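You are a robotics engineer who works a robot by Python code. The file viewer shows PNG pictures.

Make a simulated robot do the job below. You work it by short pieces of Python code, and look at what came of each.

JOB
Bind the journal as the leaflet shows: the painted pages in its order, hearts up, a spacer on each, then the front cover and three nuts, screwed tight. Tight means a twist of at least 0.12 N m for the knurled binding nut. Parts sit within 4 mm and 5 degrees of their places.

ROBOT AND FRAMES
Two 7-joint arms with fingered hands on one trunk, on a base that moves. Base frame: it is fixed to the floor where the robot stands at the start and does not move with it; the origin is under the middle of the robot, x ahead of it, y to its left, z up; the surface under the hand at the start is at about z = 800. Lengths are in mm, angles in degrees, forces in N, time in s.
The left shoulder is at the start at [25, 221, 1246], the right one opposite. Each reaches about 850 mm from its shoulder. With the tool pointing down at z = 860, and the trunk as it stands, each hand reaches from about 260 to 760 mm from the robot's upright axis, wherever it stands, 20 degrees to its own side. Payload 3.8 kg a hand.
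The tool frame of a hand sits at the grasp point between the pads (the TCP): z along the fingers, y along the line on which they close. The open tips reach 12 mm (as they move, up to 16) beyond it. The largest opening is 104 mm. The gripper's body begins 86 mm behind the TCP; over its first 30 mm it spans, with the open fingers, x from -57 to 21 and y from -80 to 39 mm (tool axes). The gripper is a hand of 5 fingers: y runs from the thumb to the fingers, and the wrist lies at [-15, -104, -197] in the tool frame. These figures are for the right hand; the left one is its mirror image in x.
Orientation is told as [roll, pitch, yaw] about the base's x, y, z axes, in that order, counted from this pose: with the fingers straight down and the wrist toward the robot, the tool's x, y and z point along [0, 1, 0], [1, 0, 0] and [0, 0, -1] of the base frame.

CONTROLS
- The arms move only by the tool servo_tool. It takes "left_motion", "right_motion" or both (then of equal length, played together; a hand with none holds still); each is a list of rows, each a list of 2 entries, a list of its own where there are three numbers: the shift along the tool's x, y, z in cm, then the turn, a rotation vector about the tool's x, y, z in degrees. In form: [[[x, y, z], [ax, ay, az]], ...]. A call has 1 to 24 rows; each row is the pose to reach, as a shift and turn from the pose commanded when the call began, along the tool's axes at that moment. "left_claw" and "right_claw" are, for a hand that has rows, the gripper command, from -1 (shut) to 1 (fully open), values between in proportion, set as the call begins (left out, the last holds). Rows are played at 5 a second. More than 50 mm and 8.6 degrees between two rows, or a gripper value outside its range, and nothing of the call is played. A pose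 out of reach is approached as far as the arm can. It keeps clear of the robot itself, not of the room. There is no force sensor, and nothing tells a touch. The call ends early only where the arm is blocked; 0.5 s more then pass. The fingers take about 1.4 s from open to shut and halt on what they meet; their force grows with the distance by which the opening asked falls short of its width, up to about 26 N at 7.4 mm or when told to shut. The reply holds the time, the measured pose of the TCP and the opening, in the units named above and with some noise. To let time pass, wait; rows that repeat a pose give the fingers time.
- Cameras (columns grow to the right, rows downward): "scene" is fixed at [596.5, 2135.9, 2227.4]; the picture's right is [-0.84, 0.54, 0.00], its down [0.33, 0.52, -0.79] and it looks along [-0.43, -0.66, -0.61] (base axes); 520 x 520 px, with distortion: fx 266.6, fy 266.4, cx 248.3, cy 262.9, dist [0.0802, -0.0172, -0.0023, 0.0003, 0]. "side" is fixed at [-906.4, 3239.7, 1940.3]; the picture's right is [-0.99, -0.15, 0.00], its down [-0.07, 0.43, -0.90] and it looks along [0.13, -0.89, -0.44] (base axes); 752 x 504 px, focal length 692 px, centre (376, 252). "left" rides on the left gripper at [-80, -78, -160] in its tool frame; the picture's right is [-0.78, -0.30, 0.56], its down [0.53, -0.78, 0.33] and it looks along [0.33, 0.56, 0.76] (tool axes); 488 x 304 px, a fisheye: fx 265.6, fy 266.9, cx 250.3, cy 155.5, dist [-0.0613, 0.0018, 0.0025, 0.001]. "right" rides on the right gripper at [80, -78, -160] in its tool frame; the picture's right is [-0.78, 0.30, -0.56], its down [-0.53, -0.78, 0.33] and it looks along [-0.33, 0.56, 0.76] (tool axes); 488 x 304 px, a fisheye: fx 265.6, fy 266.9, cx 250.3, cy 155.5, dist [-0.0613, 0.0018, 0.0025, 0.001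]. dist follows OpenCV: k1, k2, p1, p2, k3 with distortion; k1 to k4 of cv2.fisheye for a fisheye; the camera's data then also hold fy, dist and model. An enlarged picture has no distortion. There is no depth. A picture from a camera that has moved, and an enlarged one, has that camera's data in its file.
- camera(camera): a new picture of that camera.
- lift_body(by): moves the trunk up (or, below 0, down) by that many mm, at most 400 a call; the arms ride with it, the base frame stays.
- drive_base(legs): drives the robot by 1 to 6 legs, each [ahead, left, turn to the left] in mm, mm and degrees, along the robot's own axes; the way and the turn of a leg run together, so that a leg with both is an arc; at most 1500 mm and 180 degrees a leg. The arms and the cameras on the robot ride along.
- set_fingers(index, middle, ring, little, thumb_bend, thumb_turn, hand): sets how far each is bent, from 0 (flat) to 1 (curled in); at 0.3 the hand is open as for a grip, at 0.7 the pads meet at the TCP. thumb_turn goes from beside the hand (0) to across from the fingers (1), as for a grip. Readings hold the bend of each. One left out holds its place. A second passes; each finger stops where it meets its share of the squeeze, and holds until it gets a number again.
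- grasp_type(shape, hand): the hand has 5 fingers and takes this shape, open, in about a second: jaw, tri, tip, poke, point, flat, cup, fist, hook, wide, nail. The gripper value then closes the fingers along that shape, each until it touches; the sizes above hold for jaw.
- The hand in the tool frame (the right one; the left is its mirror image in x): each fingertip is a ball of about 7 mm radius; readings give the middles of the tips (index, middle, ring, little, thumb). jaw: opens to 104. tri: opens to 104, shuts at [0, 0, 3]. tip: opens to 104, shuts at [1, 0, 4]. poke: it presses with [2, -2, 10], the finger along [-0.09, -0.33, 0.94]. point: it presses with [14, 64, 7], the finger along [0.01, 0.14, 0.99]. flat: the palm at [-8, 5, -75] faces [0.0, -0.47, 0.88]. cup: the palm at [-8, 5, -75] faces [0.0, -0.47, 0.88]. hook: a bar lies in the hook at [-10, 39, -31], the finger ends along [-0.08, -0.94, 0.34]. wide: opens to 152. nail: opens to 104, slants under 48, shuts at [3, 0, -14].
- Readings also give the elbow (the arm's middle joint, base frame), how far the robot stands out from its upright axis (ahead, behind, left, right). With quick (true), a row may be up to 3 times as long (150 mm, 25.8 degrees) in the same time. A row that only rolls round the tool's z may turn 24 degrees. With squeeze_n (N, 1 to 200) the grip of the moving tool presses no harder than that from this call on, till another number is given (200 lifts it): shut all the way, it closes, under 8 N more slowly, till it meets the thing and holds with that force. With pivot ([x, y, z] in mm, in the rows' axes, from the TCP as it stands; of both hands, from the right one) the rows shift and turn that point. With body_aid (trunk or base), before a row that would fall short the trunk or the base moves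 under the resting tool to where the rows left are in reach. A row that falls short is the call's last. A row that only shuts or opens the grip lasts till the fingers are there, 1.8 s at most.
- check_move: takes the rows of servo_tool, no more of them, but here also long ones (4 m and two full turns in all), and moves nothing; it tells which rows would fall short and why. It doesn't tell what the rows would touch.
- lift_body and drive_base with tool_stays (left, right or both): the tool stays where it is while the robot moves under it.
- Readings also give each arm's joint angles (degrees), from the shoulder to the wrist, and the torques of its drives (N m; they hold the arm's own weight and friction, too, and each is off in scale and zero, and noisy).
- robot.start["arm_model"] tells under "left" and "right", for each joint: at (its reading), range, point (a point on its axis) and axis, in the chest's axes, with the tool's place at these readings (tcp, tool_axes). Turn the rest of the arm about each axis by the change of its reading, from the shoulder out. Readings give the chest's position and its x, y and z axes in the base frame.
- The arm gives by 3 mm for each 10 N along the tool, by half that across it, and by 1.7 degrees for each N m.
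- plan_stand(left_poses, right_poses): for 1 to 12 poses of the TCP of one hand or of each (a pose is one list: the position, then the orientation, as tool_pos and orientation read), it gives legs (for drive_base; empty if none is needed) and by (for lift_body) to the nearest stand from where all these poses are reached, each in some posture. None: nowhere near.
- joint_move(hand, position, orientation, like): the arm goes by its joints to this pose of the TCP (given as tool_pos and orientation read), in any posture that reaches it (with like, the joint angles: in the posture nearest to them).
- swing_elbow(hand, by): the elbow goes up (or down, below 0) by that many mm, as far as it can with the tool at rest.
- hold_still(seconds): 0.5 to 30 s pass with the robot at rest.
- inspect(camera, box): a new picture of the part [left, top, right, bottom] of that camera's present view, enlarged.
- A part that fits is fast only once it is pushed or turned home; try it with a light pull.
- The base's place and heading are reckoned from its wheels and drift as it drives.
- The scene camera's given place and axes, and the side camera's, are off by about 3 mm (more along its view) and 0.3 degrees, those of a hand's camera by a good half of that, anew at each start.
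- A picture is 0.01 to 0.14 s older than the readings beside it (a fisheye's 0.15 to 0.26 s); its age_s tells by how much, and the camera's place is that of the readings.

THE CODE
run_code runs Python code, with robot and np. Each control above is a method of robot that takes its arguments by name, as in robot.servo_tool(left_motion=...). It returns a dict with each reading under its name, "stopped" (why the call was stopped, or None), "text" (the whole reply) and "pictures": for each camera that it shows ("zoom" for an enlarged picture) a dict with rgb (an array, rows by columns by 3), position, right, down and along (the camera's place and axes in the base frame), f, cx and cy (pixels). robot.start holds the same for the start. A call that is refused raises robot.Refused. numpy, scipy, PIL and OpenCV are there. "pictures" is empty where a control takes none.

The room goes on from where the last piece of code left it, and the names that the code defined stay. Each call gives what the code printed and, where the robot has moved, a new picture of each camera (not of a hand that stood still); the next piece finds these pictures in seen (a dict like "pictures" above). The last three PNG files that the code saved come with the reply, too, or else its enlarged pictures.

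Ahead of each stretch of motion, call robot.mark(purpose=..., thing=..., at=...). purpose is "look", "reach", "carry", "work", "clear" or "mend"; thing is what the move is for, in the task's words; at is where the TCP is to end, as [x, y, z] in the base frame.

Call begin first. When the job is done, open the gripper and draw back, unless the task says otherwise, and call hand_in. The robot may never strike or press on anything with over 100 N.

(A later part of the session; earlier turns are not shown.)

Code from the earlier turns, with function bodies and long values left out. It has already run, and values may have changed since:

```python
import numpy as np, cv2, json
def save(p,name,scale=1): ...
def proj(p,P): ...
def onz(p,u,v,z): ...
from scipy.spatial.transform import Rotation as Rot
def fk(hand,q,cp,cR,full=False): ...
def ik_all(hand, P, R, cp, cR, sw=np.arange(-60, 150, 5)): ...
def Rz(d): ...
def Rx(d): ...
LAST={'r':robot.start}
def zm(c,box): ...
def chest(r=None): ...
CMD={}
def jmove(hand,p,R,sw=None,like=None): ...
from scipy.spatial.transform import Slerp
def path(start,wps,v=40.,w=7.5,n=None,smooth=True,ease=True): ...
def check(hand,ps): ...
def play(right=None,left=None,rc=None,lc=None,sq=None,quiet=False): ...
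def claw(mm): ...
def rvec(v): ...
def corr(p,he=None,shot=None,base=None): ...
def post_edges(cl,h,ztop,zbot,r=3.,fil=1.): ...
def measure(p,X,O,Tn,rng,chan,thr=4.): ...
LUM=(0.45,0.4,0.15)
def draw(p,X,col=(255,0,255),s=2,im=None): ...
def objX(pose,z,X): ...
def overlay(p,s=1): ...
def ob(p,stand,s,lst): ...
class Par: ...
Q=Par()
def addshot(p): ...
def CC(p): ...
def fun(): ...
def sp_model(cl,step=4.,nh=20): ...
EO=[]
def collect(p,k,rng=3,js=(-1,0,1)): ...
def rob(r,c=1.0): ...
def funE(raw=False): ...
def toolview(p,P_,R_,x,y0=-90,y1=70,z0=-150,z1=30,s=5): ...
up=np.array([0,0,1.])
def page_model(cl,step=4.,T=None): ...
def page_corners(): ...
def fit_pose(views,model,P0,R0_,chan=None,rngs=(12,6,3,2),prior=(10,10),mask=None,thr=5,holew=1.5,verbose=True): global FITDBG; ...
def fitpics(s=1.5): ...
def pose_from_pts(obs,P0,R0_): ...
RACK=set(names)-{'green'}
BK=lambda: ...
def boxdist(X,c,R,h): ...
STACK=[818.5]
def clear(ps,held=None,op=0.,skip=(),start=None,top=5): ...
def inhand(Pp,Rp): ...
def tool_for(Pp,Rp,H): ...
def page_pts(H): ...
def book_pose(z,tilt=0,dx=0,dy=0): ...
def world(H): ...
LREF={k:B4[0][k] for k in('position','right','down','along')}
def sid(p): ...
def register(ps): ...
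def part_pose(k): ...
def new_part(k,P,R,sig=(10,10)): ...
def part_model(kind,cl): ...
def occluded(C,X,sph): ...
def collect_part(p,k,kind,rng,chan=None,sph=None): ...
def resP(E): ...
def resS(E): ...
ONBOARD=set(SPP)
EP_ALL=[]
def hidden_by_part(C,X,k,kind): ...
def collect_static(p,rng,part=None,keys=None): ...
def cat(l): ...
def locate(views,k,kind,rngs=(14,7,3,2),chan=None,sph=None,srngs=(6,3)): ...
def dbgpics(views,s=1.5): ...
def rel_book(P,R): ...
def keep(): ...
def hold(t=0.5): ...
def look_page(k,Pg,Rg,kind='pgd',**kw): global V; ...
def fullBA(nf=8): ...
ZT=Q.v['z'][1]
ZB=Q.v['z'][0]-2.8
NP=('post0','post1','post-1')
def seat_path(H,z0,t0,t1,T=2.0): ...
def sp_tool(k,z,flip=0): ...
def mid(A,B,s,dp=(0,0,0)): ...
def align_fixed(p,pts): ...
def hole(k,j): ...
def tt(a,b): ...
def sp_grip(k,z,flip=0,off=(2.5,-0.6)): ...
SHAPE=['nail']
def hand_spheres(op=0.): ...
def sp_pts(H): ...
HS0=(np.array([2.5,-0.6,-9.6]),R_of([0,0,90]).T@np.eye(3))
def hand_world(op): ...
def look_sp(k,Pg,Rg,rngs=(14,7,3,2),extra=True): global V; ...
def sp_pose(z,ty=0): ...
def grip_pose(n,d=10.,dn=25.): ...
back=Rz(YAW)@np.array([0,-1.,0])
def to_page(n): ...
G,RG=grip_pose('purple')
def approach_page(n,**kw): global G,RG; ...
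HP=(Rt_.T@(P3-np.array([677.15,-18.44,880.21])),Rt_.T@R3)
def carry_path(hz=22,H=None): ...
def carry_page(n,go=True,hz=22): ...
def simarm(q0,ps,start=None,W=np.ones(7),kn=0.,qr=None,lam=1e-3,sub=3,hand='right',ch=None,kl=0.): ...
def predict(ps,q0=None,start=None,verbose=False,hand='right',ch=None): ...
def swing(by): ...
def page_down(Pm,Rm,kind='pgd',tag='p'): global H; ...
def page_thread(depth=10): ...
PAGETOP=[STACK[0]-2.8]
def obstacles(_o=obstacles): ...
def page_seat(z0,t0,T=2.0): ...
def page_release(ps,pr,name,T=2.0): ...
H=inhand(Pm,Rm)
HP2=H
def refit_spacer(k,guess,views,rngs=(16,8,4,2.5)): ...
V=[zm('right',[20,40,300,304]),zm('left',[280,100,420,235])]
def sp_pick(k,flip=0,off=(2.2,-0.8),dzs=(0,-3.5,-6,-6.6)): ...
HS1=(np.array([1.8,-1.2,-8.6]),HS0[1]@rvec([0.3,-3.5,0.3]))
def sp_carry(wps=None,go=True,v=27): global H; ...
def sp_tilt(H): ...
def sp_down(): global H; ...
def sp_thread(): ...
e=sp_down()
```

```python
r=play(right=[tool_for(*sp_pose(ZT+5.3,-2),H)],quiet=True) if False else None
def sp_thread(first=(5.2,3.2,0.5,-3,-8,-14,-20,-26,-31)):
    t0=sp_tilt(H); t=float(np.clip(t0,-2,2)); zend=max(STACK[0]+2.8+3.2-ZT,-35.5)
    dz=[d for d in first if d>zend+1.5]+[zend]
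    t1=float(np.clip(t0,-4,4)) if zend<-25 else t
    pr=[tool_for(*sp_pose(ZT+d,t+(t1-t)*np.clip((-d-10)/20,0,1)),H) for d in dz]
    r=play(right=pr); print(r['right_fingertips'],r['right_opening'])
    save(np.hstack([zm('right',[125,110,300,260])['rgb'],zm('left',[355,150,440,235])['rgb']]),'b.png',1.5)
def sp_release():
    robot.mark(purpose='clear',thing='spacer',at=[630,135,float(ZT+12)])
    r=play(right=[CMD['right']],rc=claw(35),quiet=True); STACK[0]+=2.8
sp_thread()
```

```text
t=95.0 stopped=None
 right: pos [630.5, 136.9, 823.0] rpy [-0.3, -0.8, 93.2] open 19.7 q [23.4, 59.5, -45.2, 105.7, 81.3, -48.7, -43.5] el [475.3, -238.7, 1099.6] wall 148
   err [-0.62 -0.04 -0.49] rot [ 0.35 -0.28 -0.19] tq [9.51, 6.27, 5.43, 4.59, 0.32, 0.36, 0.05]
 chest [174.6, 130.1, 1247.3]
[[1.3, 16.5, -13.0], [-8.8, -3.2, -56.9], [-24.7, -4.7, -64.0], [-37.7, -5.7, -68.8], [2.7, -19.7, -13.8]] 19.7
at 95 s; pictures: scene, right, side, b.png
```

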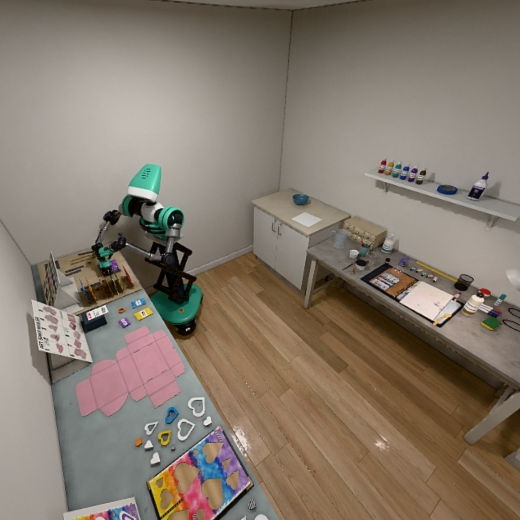

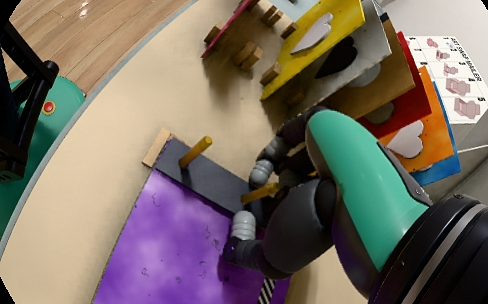

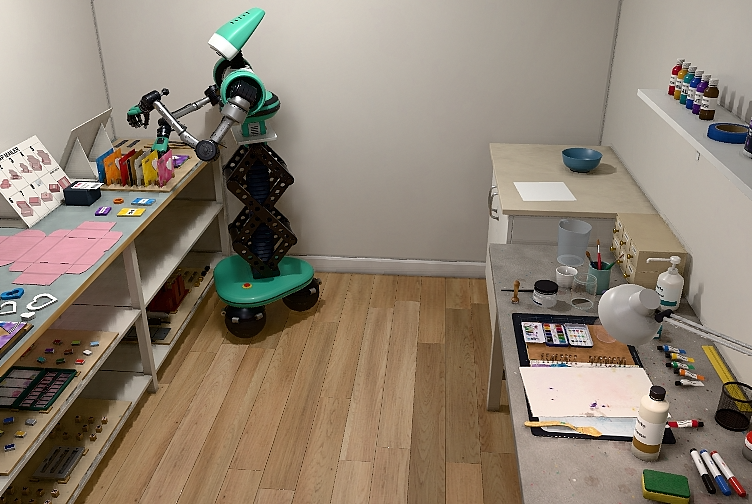

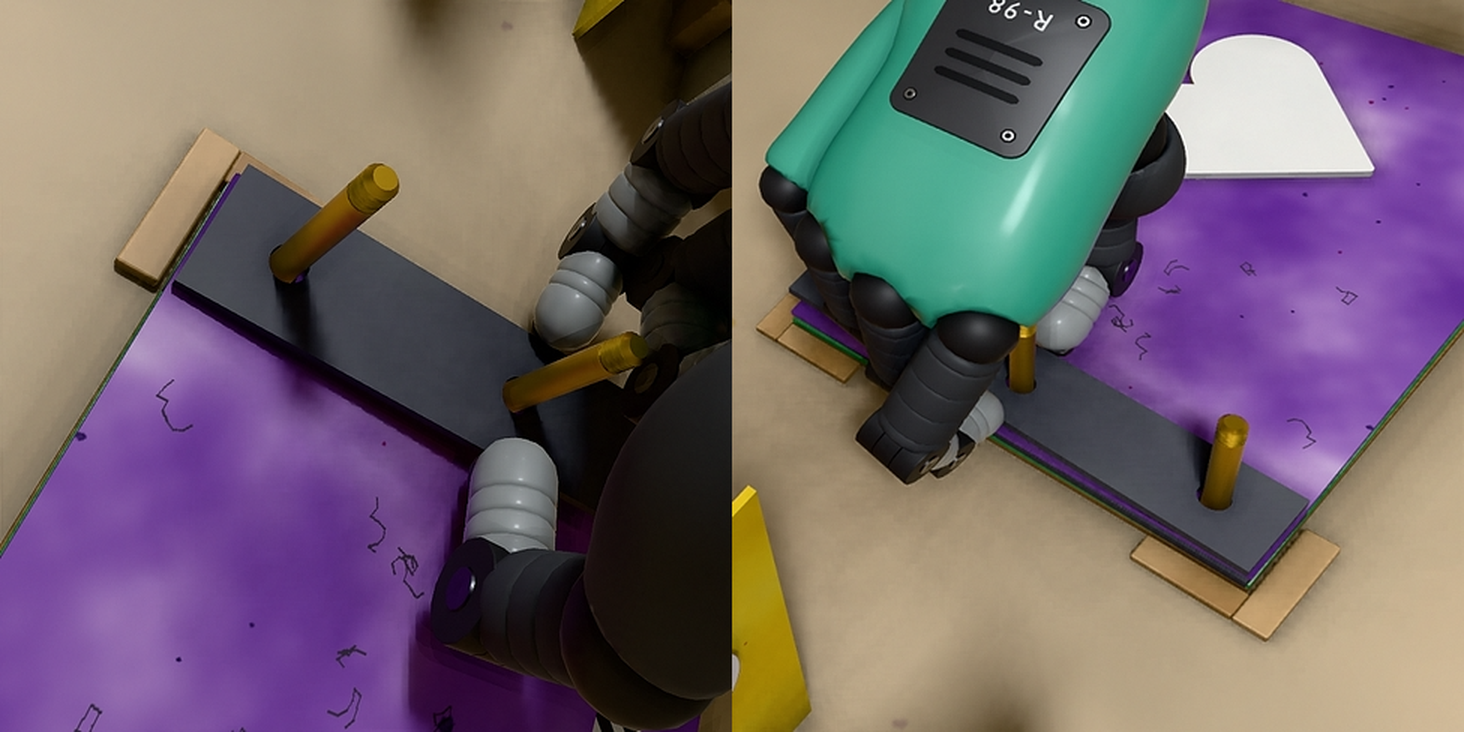

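```python
sp_release()
HP=HP2=(0.5*(HP[0]+HP2[0]),Slerp([0,1],Rot.from_matrix([HP[1],HP2[1]]))(0.5).as_matrix())
def cycle_paths(n,start):
    global G,RG
    G,RG=grip_pose(n); a=path(start,[(G-RG[:,2]*30,RG)],n=7)+[(G-RG[:,2]*d,RG) for d in(19,9,3,0)]
    sv=CMD['right']; CMD['right']=(G,RG); b=carry_path(); CMD['right']=sv
    c=[tool_for(*book_pose(ZT-10,4.4),HP),tool_for(*book_pose(STACK[0]+6,9.7),HP)]; b_,Rb=BK(); c.append((c[-1][0]+[0,-36,-4],Rb@Rx(-15)@Rb.T@c[-1][1]))
    return a,b,c
pr,pre=to_page('blue'); o=predict(pr); clear(pr[2:],op=35,start=pr[1])
a,b,c=cycle_paths('blue',pre); o1=predict(a,o['q'],pre); o2=predict(b+c,o1['q'],a[-1])
SHAPE[0]='jaw'; clear([pre],op=104,start=pre); RACK.discard('blue'); clear(b[4:],page_pts(HP),start=b[3],top=7); RACK.add('blue'); SHAPE[0]='nail'
for sw in(20,30,40):
    q=[x for x in ik_all('right',*pre,*chest(),sw=[sw]) if x[1][5]<0 and x[1][1]<100][0]; print(sw,q[1].round()); predict(a+b+c,q[1],pre)
```

```text
predict: margin 32 (joint 4, row 3) wall 127 elbow z min 1061 max step 6 end [ 22  49 -31  85 124 -13  -2] [ 475 -204 1061]
clear: hand-easel -1@15.0, hand-post0 22@0.2, hand-post1 41@0.2, hand-yellow 47@0.2, hand-post-1 49@0.2
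predict: margin 40 (joint 5, row 1) wall 185 elbow z min 1040 max step 1 end [ 30  38 -40  76 120  -8  -2] [ 490 -148 1040]
predict: margin 19 (joint 5, row 16) wall 82 elbow z min 1046 max step 13 end [ 12  83 -39  90 113 -61  81] [ 454 -301 1198]
clear: hand-easel 5@0.2, hand-leaflet 57@0.2, hand-orange 60@0.2, hand-red 71@0.2, hand-blue 78@0.2
clear: hand-easel 12@2.5, part-post-1 21@18.0, part-post0 21@18.0, part-post1 21@18.0, part-orange 28@0.2, part-blocks 33@0.2, hand-board 36@18.0
20 [ 14.  19.   5.  84.  79. -40.  10.]
predict: margin 23 (joint 6, row 33) wall 122 elbow z min 978 max step 9 end [ -8  53   9  90  81 -88  85] [ 401 -269 1071]
30 [ 14.  26.  -2.  84.  85. -34.  11.]
predict: margin 32 (joint 6, row 33) wall 99 elbow z min 986 max step 9 end [-10  64   0  90  92 -78  85] [ 416 -291 1115]
40 [ 15.  33. -10.  84.  93. -27.  11.]
predict: margin 40 (joint 6, row 33) wall 88 elbow z min 997 max step 10 end [ -7  74 -11  90 102 -69  84] [ 435 -301 1157]
at 97 s; pictures: scene, right, side
```

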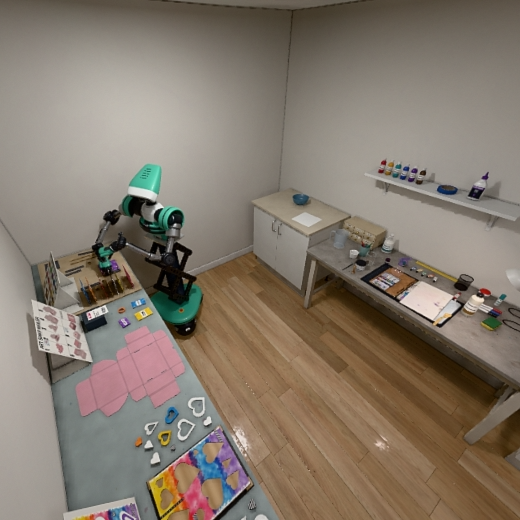

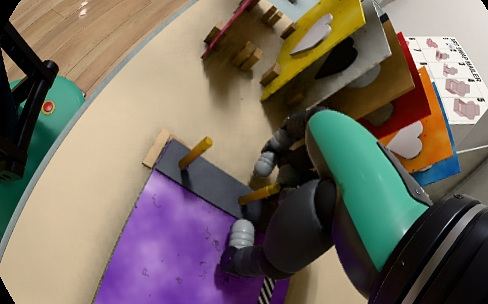

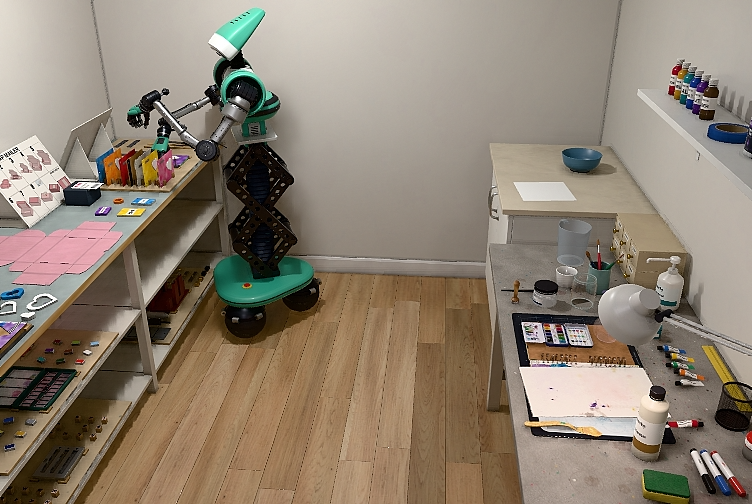

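```python
def qfor(pose,sw,hand='right',ch=None):
    return [x for x in ik_all(hand,*pose,*(ch or chest()),sw=[sw]) if x[1][5]<0 and x[1][1]<100][0][1]
def jpath(q0,q1,n=16,hand='right'):
    c,cr=chest(); return [fk(hand,np.array(q0)*(1-t)+np.array(q1)*t,c,cr) for t in np.linspace(0,1,n+1)]
def goto_page(n,sw=20,dx=0,go=True,lift=26):
    G,RG=grip_pose(n); pre=(G+back*78+up*32+[dx,0,0],RG); A=CMD['right']
    w0=(np.array([A[0][0],A[0][1],ZT+lift]),A[1]); l=path(A,[w0],v=18)
    o=predict(l); q1=qfor(pre,sw); jp=jpath(o['q'],q1); c1=clear(jp[1:],op=35,start=jp[0]); print('joint path z',[int(p[2]) for p,R in jp[::2]])
    a,b,c=cycle_paths(n,pre); o2=predict(a+b+c,q1,pre)
    if go and c1>10 and o2['m']>4 and o2['w']>95:
        robot.mark(purpose='reach',thing='front cover' if n=='cover' else n+' page',at=[*map(float,G)])
        play(right=l,quiet=True); jmove('right',*pre,like=q1)
        r=robot.grasp_type(shape='jaw',hand='right'); LAST['r']=r; SHAPE[0]='jaw'; return True
if goto_page('blue',20,-14): approach_page('blue')
```

```text
predict: margin 31 (joint 4, row 6) wall 136 elbow z min 1100 max step 2 end [ 27  64 -42 113  84 -55 -37] [ 484 -250 1124]
clear: hand-cover 11@4.0, hand-easel 13@16.0, hand-red 20@5.2, hand-white 21@2.2, hand-yellow 37@1.5
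joint path z [894, 912, 931, 949, 964, 973, 975, 968, 951]
predict: margin 23 (joint 6, row 33) wall 123 elbow z min 977 max step 9 end [ -8  52   9  90  80 -89  84] [ 400 -267 1070]
t=100.2 stopped=None
 right: pos [815.5, 188.0, 951.8] rpy [70.0, -5.9, 3.9] open 35.5 q [11.1, 18.2, 5.7, 88.1, 77.2, -40.2, 11.6] el [406.8, -107.2, 975.7] wall 283
   err [-0.7  -0.06  0.1 ] rot [-0.01  0.1   0.2 ] tq [11.21, 4.22, 1.28, 8.42, 0.64, 0.42, -0.11]
 chest [175.3, 128.8, 1247.3]
check 11 every row is in reach
t=103.9 stopped=None
 right: pos [825.4, 266.5, 918.5] rpy [69.8, -6.0, 4.0] open 11.6 q [19.1, 13.7, -4.1, 76.6, 76.4, -31.3, 8.1] el [431.5, -69.7, 981.8] wall 319
   err [ 0.23  0.61 -1.2 ] rot [-0.2  -0.01  0.28] tq [12.43, 2.68, 1.05, 9.0, 0.54, 0.44, -0.07]
 chest [174.2, 129.2, 1247.7]
[[5.7, 11.9, 3.8], [-11.2, 11.8, 4.8], [-27.0, 12.7, 1.2], [-42.9, 15.1, -12.2], [0.0, -13.3, 2.2]]
at 104 s; pictures: scene, right, side, a.png
```

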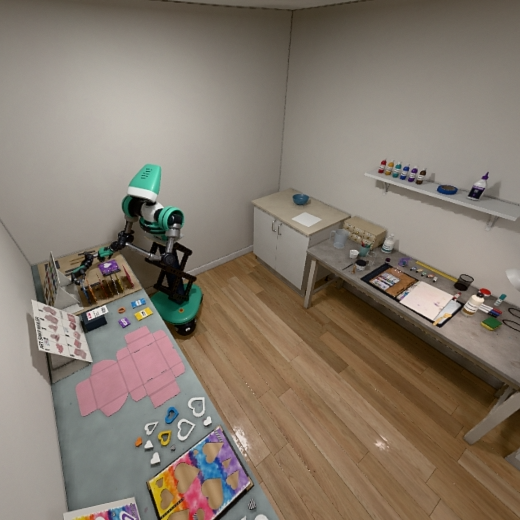

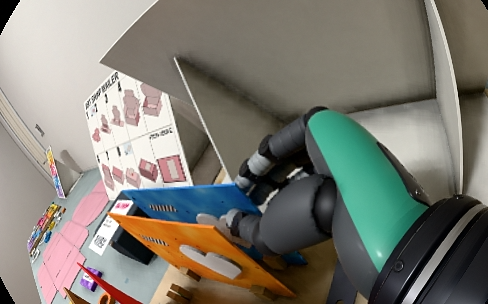

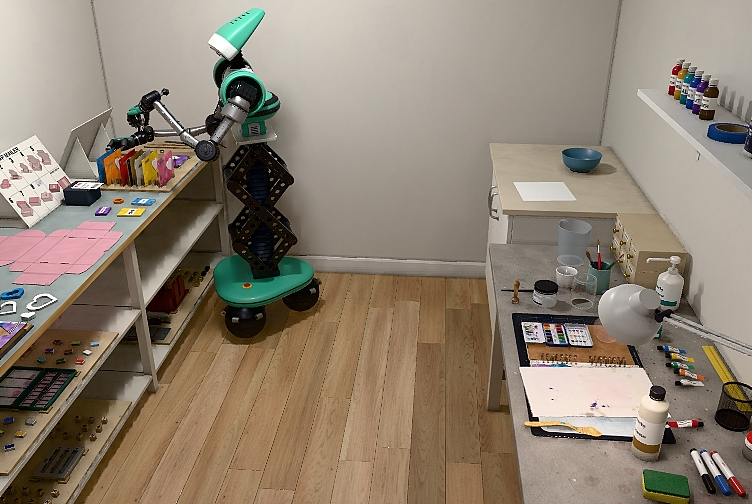

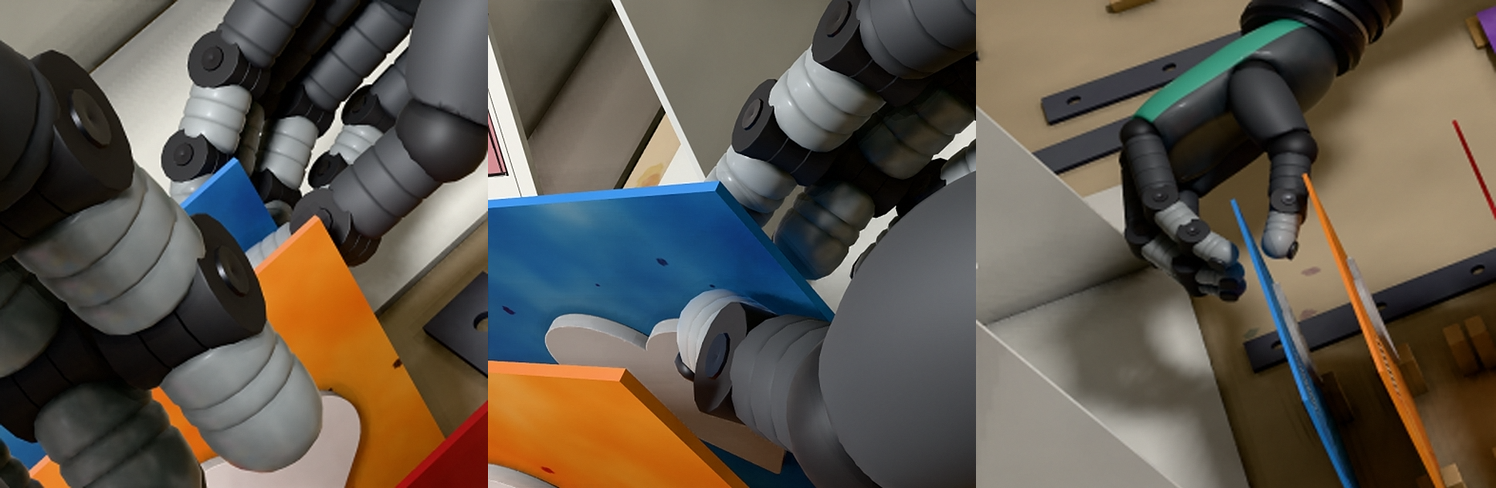

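```python
def page_tilt():
    # slope at which the fingers clear the top page when the spine is threaded
    return max(3.,np.degrees(np.arcsin(max(0,PAGETOP[0]+33-(ZT-6))/157)))
def carry_page(n,go=True,hz=18,kind='pgd',H0=None):
    global H
    H=H0 or HP; pr=carry_path(hz,H); RACK.discard(n)
    c1=clear(pr[4:],page_pts(H),start=pr[3],top=7); o=predict(pr)
    if go and c1>5 and o['m']>4 and o['w']>92 and check('right',pr):
        robot.mark(purpose='carry',thing='front cover' if n=='cover' else n+' page',at=[678,-17,float(max(858,PAGETOP[0]+35))])
        r=play(right=[CMD['right']],rc=-1,sq=200,quiet=True); print(r['right_fingertips'])
        r=play(right=pr); r=hold(); print(r['right_fingertips'])
        P,R=look_page('pA',*world(H),kind=kind,rngs=(22,12,6,3,2)); save(dbgpics(V),'a.png'); return P,R
Pm,Rm=carry_page('blue')
```

```text
clear: hand-easel 12@2.5, part-post-1 17@18.0, part-post0 17@18.0, part-post1 17@18.0, part-orange 28@0.2, hand-board 32@18.0, part-blocks 33@0.2
predict: margin 27 (joint 6, row 22) wall 133 elbow z min 981 max step 9 end [ -6  49  11  84  99 -88  74] [ 398 -257 1055]
check 22 every row is in reach
[[3.0, 5.8, 2.6], [-10.2, 4.4, 3.5], [-28.2, 2.7, 1.0], [-41.7, 3.9, -12.1], [0.3, -5.1, 1.6]]
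t=110.1 stopped=None
 right: pos [677.8, -18.0, 889.2] rpy [61.2, 80.9, -6.5] open 0.2 q [-6.2, 48.5, 11.2, 83.3, 98.4, -88.8, 73.6] el [398.7, -256.7, 1051.8] wall 134
   err [0.89 1.07 0.7 ] rot [0.06 0.19 0.19] tq [6.63, 11.0, 4.18, 5.25, 1.03, -0.16, -0.01]
 chest [174.1, 129.1, 1247.8]
[[4.8, 6.3, 4.0], [-11.6, 2.3, 3.1], [-27.2, 1.0, -0.8], [-41.8, 2.1, -12.7], [1.3, -4.9, 2.0]]
inliers part [('l', 118, 135), ('l', 184, 191), ('r', 46, 51), ('r', 146, 159)] static [('l', 'P', 10), ('l', 'P', 12), ('l', 'S4', 57), ('l', 'S5', 88), ('l', 'S6', 26), ('l', 'S7', 86), ('l', 'S8', 59), ('r', 'P', 32), ('r', 'S1', 74), ('r', 'P', 33), ('r', 'S1', 19)]
  ('L', 18) [-0.3  -0.71 -1.01 -0.02 -0.04  0.05]
  ('R', 18) [-0.33 -0.5   1.35  0.01  0.05  0.03]
holes - post tops [[1.08, -0.56, 19.97], [0.83, -1.06, 15.03], [0.58, -1.56, 10.09]] rot [-4.17  5.71 -0.37]
at 111 s; pictures: scene, right, side, a.png
```

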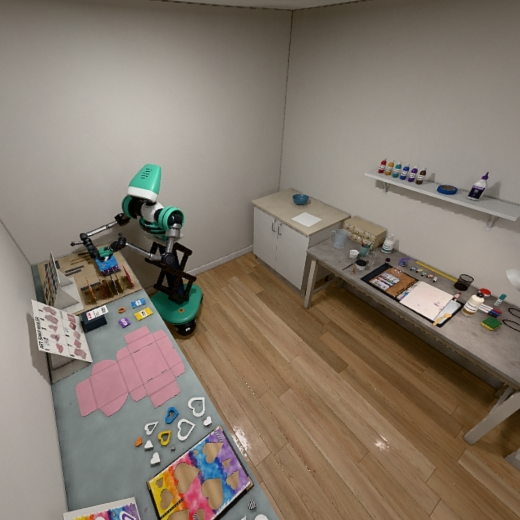

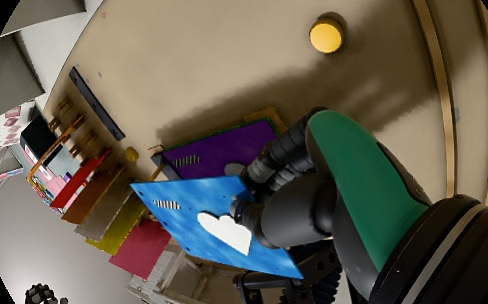

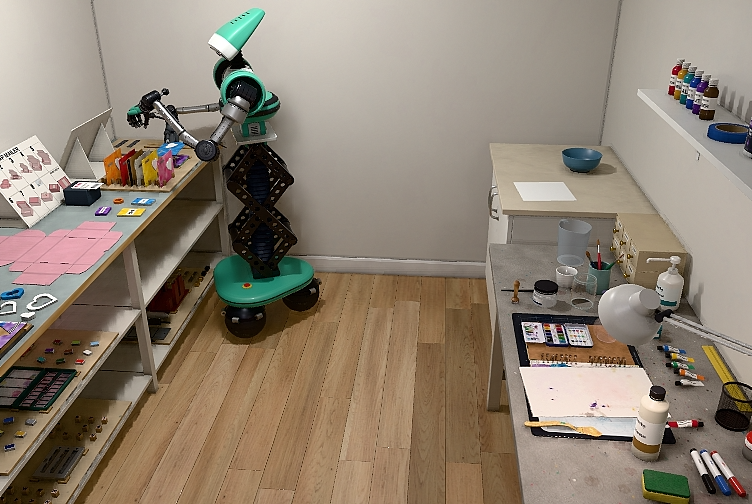

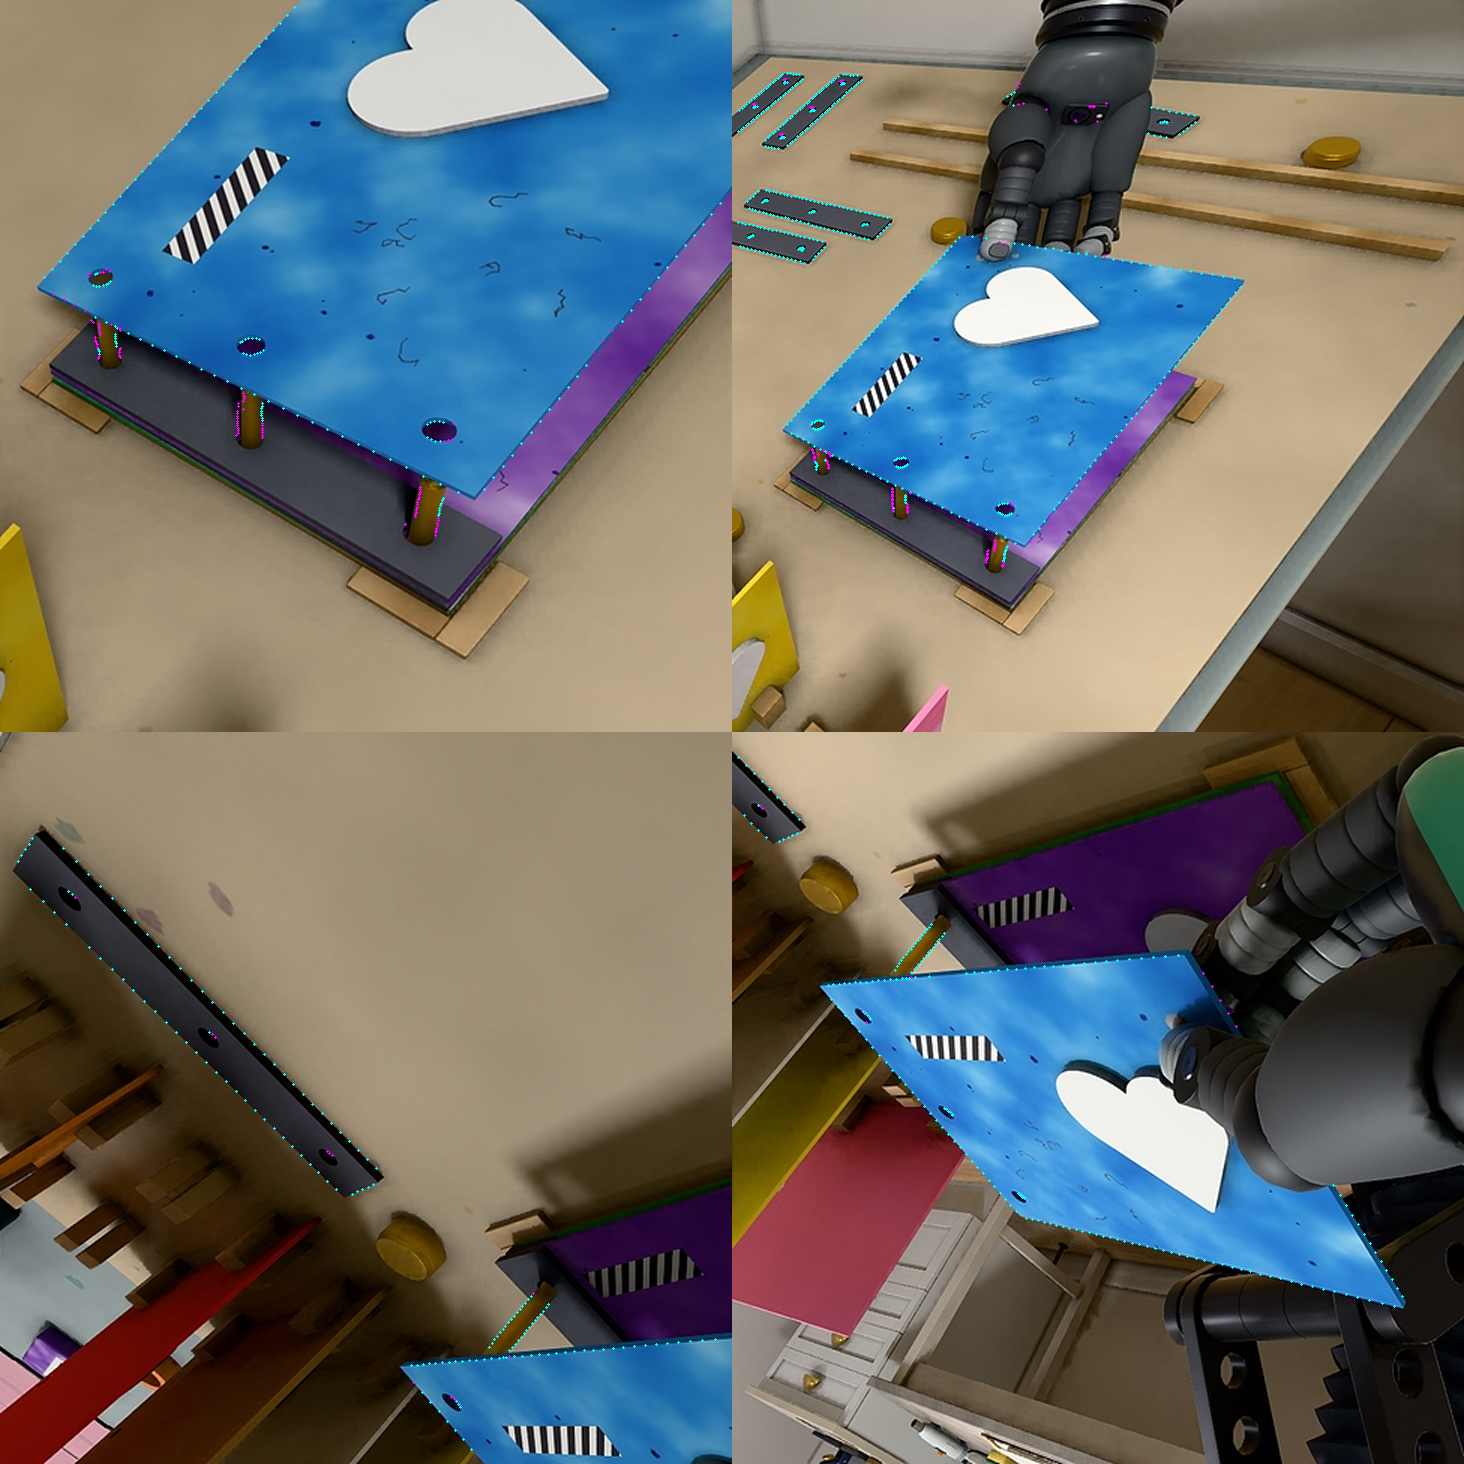

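```python
refs=[]
for e in EP_ALL:
    if e[0]['cam']=='left' and not any(e[0] is x for x in refs): refs.append(e[0])
Q.add('W',[0,0,0],1e-6)
LM=[]
def add_lm(p,pts):
    pc=CC(p)
    for u,v,z in pts: LM.append((pc,onz(pc,u/1.5,v/1.5,z)))
zs_=ZB+3; zr_=ZB+8
add_lm(refs[0],[(24,384,zs_),(101,430,zs_),(349,584,zs_),(466,653,zs_),(530,578,zs_),(430,630,zs_)])
add_lm(refs[1],[(885-732,124,zr_),(853-732,155,zr_),(1448-732,246,zr_),(1222-732,387,zs_),(1200-732,420,zs_),(1020-732,630,zs_),(776-732,484,zs_),(771-732,58,ZB),(1410-732,304,ZB),(1302-732,100,ZB)])
def gray(im): return im.astype(np.float32)@np.array(LUM,np.float32)
def collect_lm(p,R_=9,W=7):
    if p['cam']!='left': return
    pc=CC(p); g=gray(p['rgb']); X=[];m=[]
    for ref,Xw in LM:
        if abs(np.log(ref['f']/p['f']))>0.6: continue
        same=dict(ref); same.update(f=p['f'],cx=p['cx'],cy=p['cy']); q0=proj(same,Xw)[0]; q=proj(pc,Xw)[0]
        if min(q)<R_+W+2 or max(q)>488-R_-W-2: continue
        U,Vv=np.meshgrid(np.arange(-W,W+1),np.arange(-W,W+1)); s=ref['f']/p['f']; qr=proj(ref,Xw)[0]-0.5
        T=cv2.remap(gray(ref['rgb']),(qr[0]+U*s).astype(np.float32),(qr[1]+Vv*s).astype(np.float32),cv2.INTER_CUBIC)
        U,Vv=np.meshgrid(np.arange(-W-R_,W+R_+1),np.arange(-W-R_,W+R_+1))
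        S=cv2.remap(g,(q[0]-.5+U).astype(np.float32),(q[1]-.5+Vv).astype(np.float32),cv2.INTER_CUBIC)
        c=cv2.matchTemplate(S,T,cv2.TM_CCOEFF_NORMED); j,i=np.unravel_index(c.argmax(),c.shape)
        if c.max()<0.85 or min(i,j)==0 or max(i,j)==2*R_: continue
        cb=cv2.resize(c[max(0,j-2):j+3,max(0,i-2):i+3],None,fx=20,fy=20,interpolation=cv2.INTER_CUBIC); jj,ii=np.unravel_index(cb.argmax(),cb.shape)
        X.append(Xw-[0,0,Q.v['z'][0]]); m.append(q+[max(0,i-2)+(ii+.5)/20-.5-R_,max(0,j-2)+(jj+.5)/20-.5-R_])
    if X:
        k=6; X=np.tile(X,(2*k,1)); n=np.repeat(np.tile([[1.,0],[0,1.]],(k,1)),len(m),0); m=np.tile(m,(2*k,1))
        EO.append((p,'W',X,np.zeros((len(X),3,5)),np.r_[Q.v['spd'],Q.v['sp']].copy(),m,n))
_cs=collect_static
def collect_static(p,rng,part=None,keys=None):
    _cs(p,rng,part,keys); collect_lm(p)
EO.clear()
for p in V[:2]: collect_lm(p)
for e,r in zip(EO,resS(EO)): print(r[:len(r)//6].reshape(2,-1).round(2))
def page_down(Pm,Rm,kind='pgd',tag='p'):
    global H
    T=Q.v[kind][3]; H=inhand(Pm,Rm); tg=tool_for(*book_pose(ZT+T+3.5,page_tilt()),H); pr=path(CMD['right'],[tg],v=7,w=3,ease=False)
    r=play(right=pr); r=hold(); print(r['right_fingertips'])
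    Pm,Rm=look_page(tag+'B',*world(H),kind=kind,rngs=(12,6,3,2)); H=inhand(Pm,Rm); return Pm,Rm
def page_thread(depth=10,dy=-0.2):
    dz=np.linspace(3.8,-depth,max(3,int(np.ceil((depth+3.8)/3.5))+1)); t0=page_tilt(); t=np.linspace(t0,t0+0.1*(depth+3.8),len(dz))
    r=play(right=[tool_for(*book_pose(ZT+a,b,0,dy),H) for a,b in zip(dz,t)]); print(r['right_fingertips'])
    z=zm('left',[355,150,440,235]); save(z,'b.png',1.6); return t[-1]
Pm,Rm=page_down(Pm,Rm); hs=rel_book(Pm,Rm)
if np.abs(hs[:,:2]).max()<1.8: tt_=page_thread()
```

```text
[[-1.42 -1.88 -2.12 -1.93 -2.02 -1.68]
 [ 0.07  0.23  0.27  0.12  0.33  0.73]]
[[-0.73 -1.02 -1.38 -0.22 -0.13 -0.27 -0.73 -1.22 -0.88  0.18 -0.38  0.23]
 [ 0.02 -0.02 -0.07 -0.03  0.08 -0.02  0.38  0.12  0.07 -0.12  0.22 -0.08]]
t=111.4 stopped=None
 right: pos [677.0, -18.0, 878.3] rpy [68.6, 75.2, 1.0] open 0.2 q [-8.2, 46.5, 12.8, 84.3, 97.0, -85.2, 68.2] el [386.8, -254.6, 1048.8] wall 137
   err [ 0.29 -0.19 -0.98] rot [-0.23  0.04 -0.08] tq [6.11, 10.42, 5.28, 5.98, 1.03, -0.02, -0.1]
 chest [174.3, 129.2, 1247.8]
[[4.8, 6.3, 4.0], [-11.5, 4.1, 3.9], [-27.9, 0.1, -0.8], [-41.8, 2.1, -12.7], [0.2, -5.5, 1.7]]
inliers part [('l', 124, 147), ('l', 181, 188), ('r', 42, 49), ('r', 144, 161)] static [('l', 'W', 60), ('l', 'S4', 56), ('l', 'S5', 88), ('l', 'S6', 29), ('l', 'S7', 86), ('l', 'S8', 59), ('l', 'W', 120), ('r', 'S1', 75), ('r', 'S1', 25)]
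  ('L', 19) [ 0.29  0.63 -0.14 -0.02 -0.02 -0.06]
  ('R', 19) [0.35 0.19 1.28 0.02 0.04 0.  ]
holes - post tops [[2.53, 1.46, 3.23], [2.52, 0.95, 3.98], [2.51, 0.44, 4.72]] rot [-2.86 -0.85 -0.61]
holes - post tops [[2.53, 1.46, 3.23], [2.52, 0.95, 3.98], [2.51, 0.44, 4.72]] rot [-2.86 -0.85 -0.61]
at 112 s; pictures: scene, right, side, 345_zoom.png, 346_zoom.png, 347_zoom.png
```

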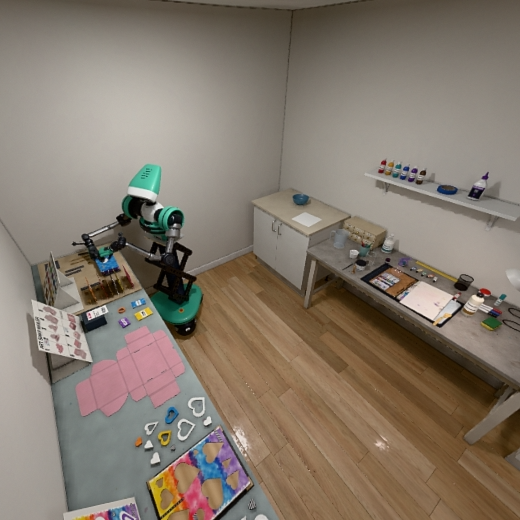

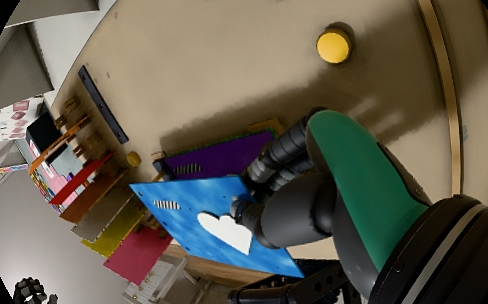

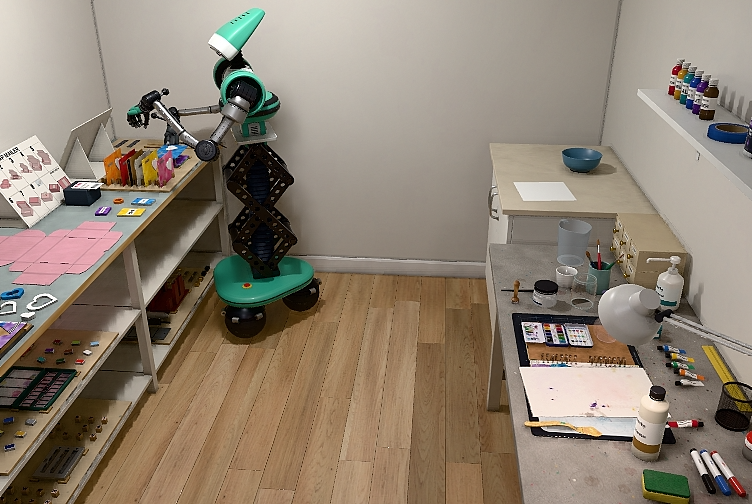

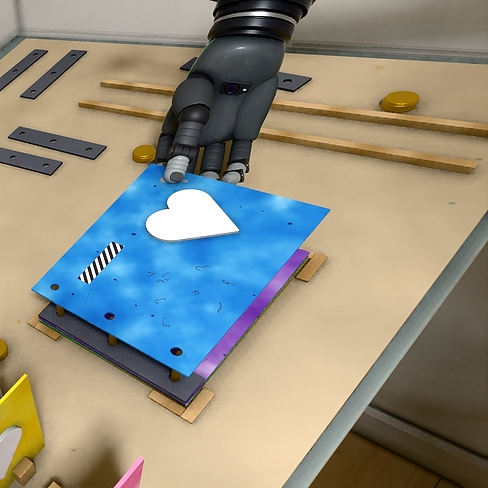

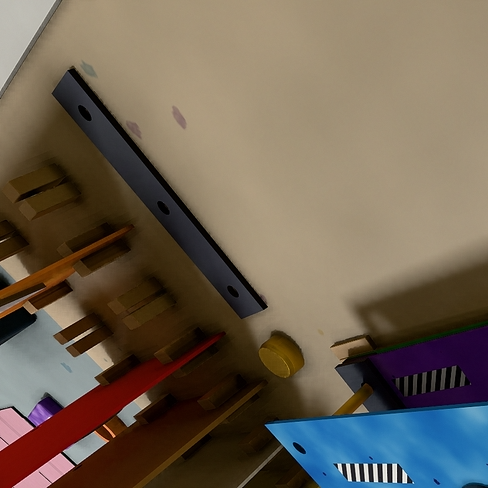

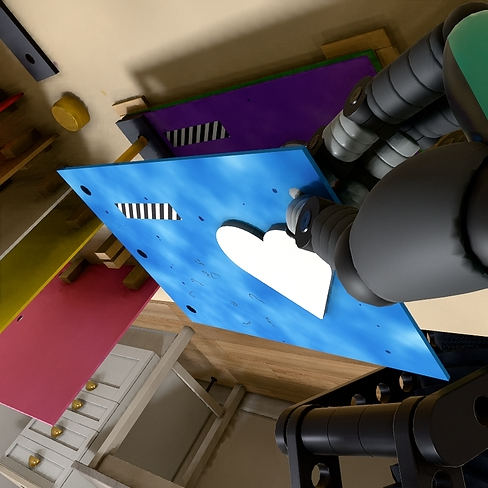

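```python
def post_overlay(p,s=3,extra=None):
    pc=CC(p); ps=Q.v['P']; cl=Rz(ps[2]).T@(pc['position']-[ps[0],ps[1],0]); im=None
    for j in(-1,0,1): im=draw(pc,objX(ps,0,post_edges(cl,(j*Q.v['sp'][0],0),ZT,STACK[0]-1,3.0)[0]),(0,255,255),s,im)
    if extra is not None: im=draw(pc,extra,(255,0,255),s,im)
    return im
z=zm('left',[362,168,436,226]); z.update(LREF); z['sid']=sid(V[0])
X=part_model('pgd',Rm.T@(z['position']-Pm))[0]@Rm.T+Pm
save(post_overlay(z,3,X)[200:1250],'a.png')
```

```text
at 112 s; pictures: a.png
```

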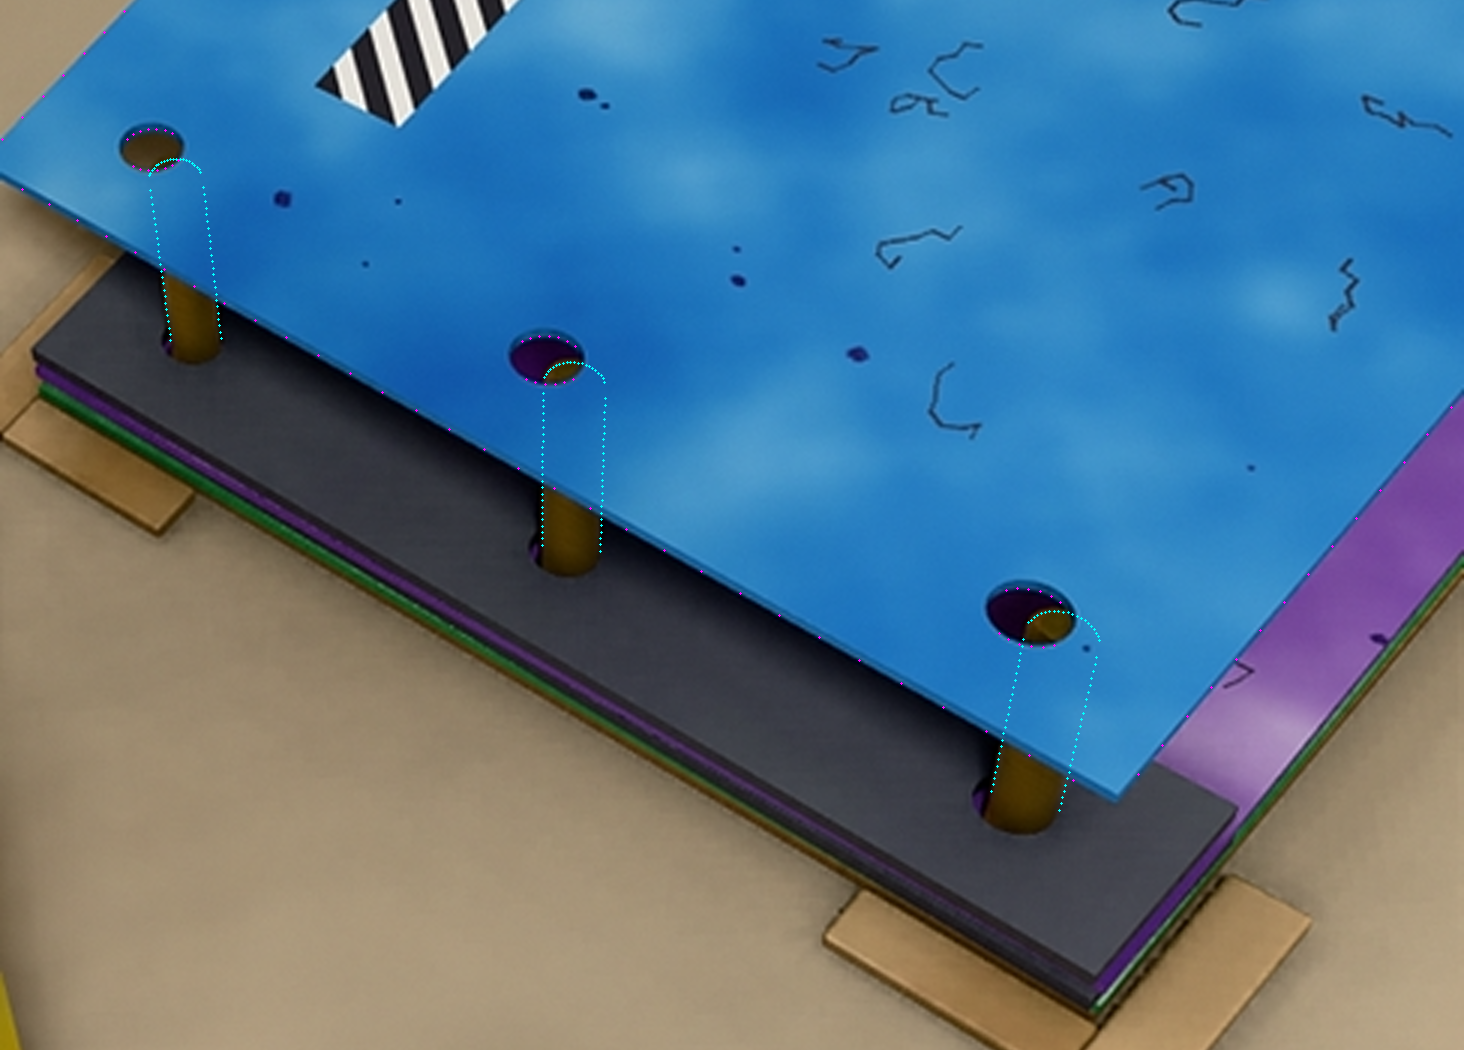

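```python
def page_thread(depth=10,dy=-0.2,first=None):
    dz=list(np.linspace(3.6,-depth,max(3,int(np.ceil((depth+3.6)/3.5))+1))); t0=page_tilt(); t=list(np.linspace(t0,t0+0.1*(depth+3.6),len(dz)))
    if first: dz=[first]+dz; t=[t0]+t
    r=play(right=[tool_for(*book_pose(ZT+a,b,0,dy),H) for a,b in zip(dz,t)]); print(r['right_fingertips'])
    z=zm('left',[355,150,440,235]); save(z,'b.png',1.6); return t[-1]
tt_=page_thread(first=4.6)
```

```text
t=113.3 stopped=None
 right: pos [675.7, -18.1, 869.6] rpy [63.6, 76.2, -3.1] open 0.2 q [-6.9, 46.8, 11.0, 82.7, 96.1, -85.6, 68.1] el [390.1, -250.3, 1048.1] wall 141
   err [-0.24  0.27  0.78] rot [0.1  0.29 0.09] tq [7.0, 10.72, 4.41, 5.97, 1.04, -0.23, -0.07]
 chest [174.3, 129.2, 1247.8]
[[4.8, 6.3, 4.0], [-11.5, 4.1, 3.9], [-27.9, 0.1, -0.8], [-41.8, 2.1, -12.7], [0.2, -5.5, 1.7]]
at 113 s; pictures: scene, right, side, b.png
```

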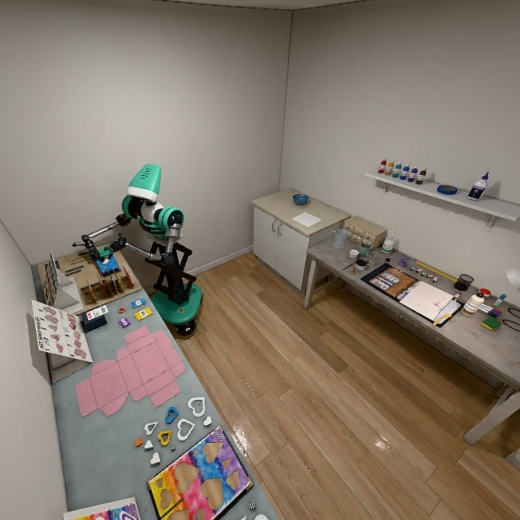

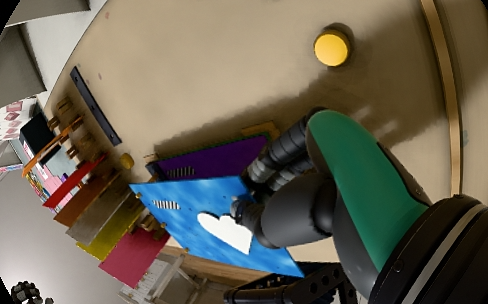

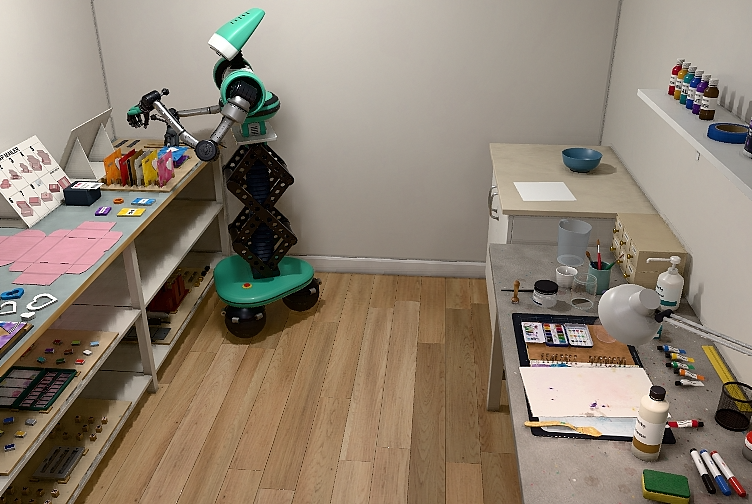

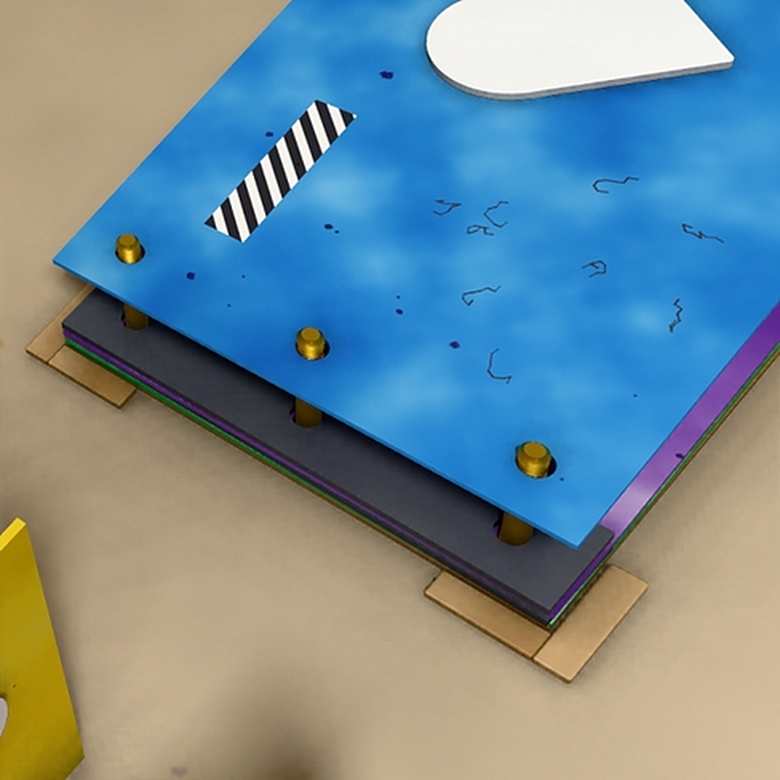

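```python
def page_seat(z0,t0,T=2.0):
    b,Rb=BK()
    for extra in range(0,12):
        zt=max(854.5,PAGETOP[0]+32)+extra; t1=10.
        for i in range(3): t1=np.degrees(np.arcsin((zt-(STACK[0]+T+13*np.sin(np.radians(t1))+1.2))/157))
        ps=seat_path(H,z0,t0,t1,T); P1,R1=ps[-1]; Rw=Rb@Rx(-15)@Rb.T@R1
        pr=path(ps[-1],[(P1+[0,0,-5]-Rb[:,1]*8,Rw),(P1+[0,0,-6]-Rb[:,1]*36,Rw)],v=7,w=5,ease=False)
        o=obstacles(); S=hand_spheres(16); m=min((boxdist(S[:,:3]@R.T+P,*o[k])-S[:,3]).min() for P,R in [ps[-1]]+pr for k in('board','stack'))
        if m>5: break
    print('tilt',t1,'z',zt); clear(ps,page_pts(H),skip=NP); clear(pr,op=16,start=ps[-1]); predict(ps+pr); return ps,pr
HB=H
ps,pr=page_seat(ZT-10,tt_)
page_release(ps,pr,'blue page')
```

```text
tilt 10.850298985455241 z 862.4588419716966
clear: part-spine 2@4.0, part-stack 5@4.0, hand-board 11@0.2, hand-stack 11@4.0, part-board 15@4.0
clear: hand-stack 6@0.2, hand-board 8@0.2, hand-N2 26@0.2, hand-rails 37@8.0, hand-N3 109@8.0
predict: margin 30 (joint 6, row 1) wall 112 elbow z min 1050 max step 4 end [-11  56   9  92  83 -84  81] [ 400 -279 1083]
t=116.4 stopped=None
 right: pos [678.2, -51.8, 855.8] rpy [9.9, 63.0, -54.2] open 16.3 q [-11.1, 56.8, 8.4, 92.1, 84.2, -82.8, 81.2] el [400.6, -281.0, 1087.0] wall 110
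   err [ 0.12 -0.05 -0.59] rot [-0.05  0.01 -0.01] tq [5.93, 11.44, 5.43, 4.49, 0.69, 0.04, -0.11]
 chest [174.3, 129.1, 1247.4]
at 116 s; pictures: scene, right, side, a.png
```

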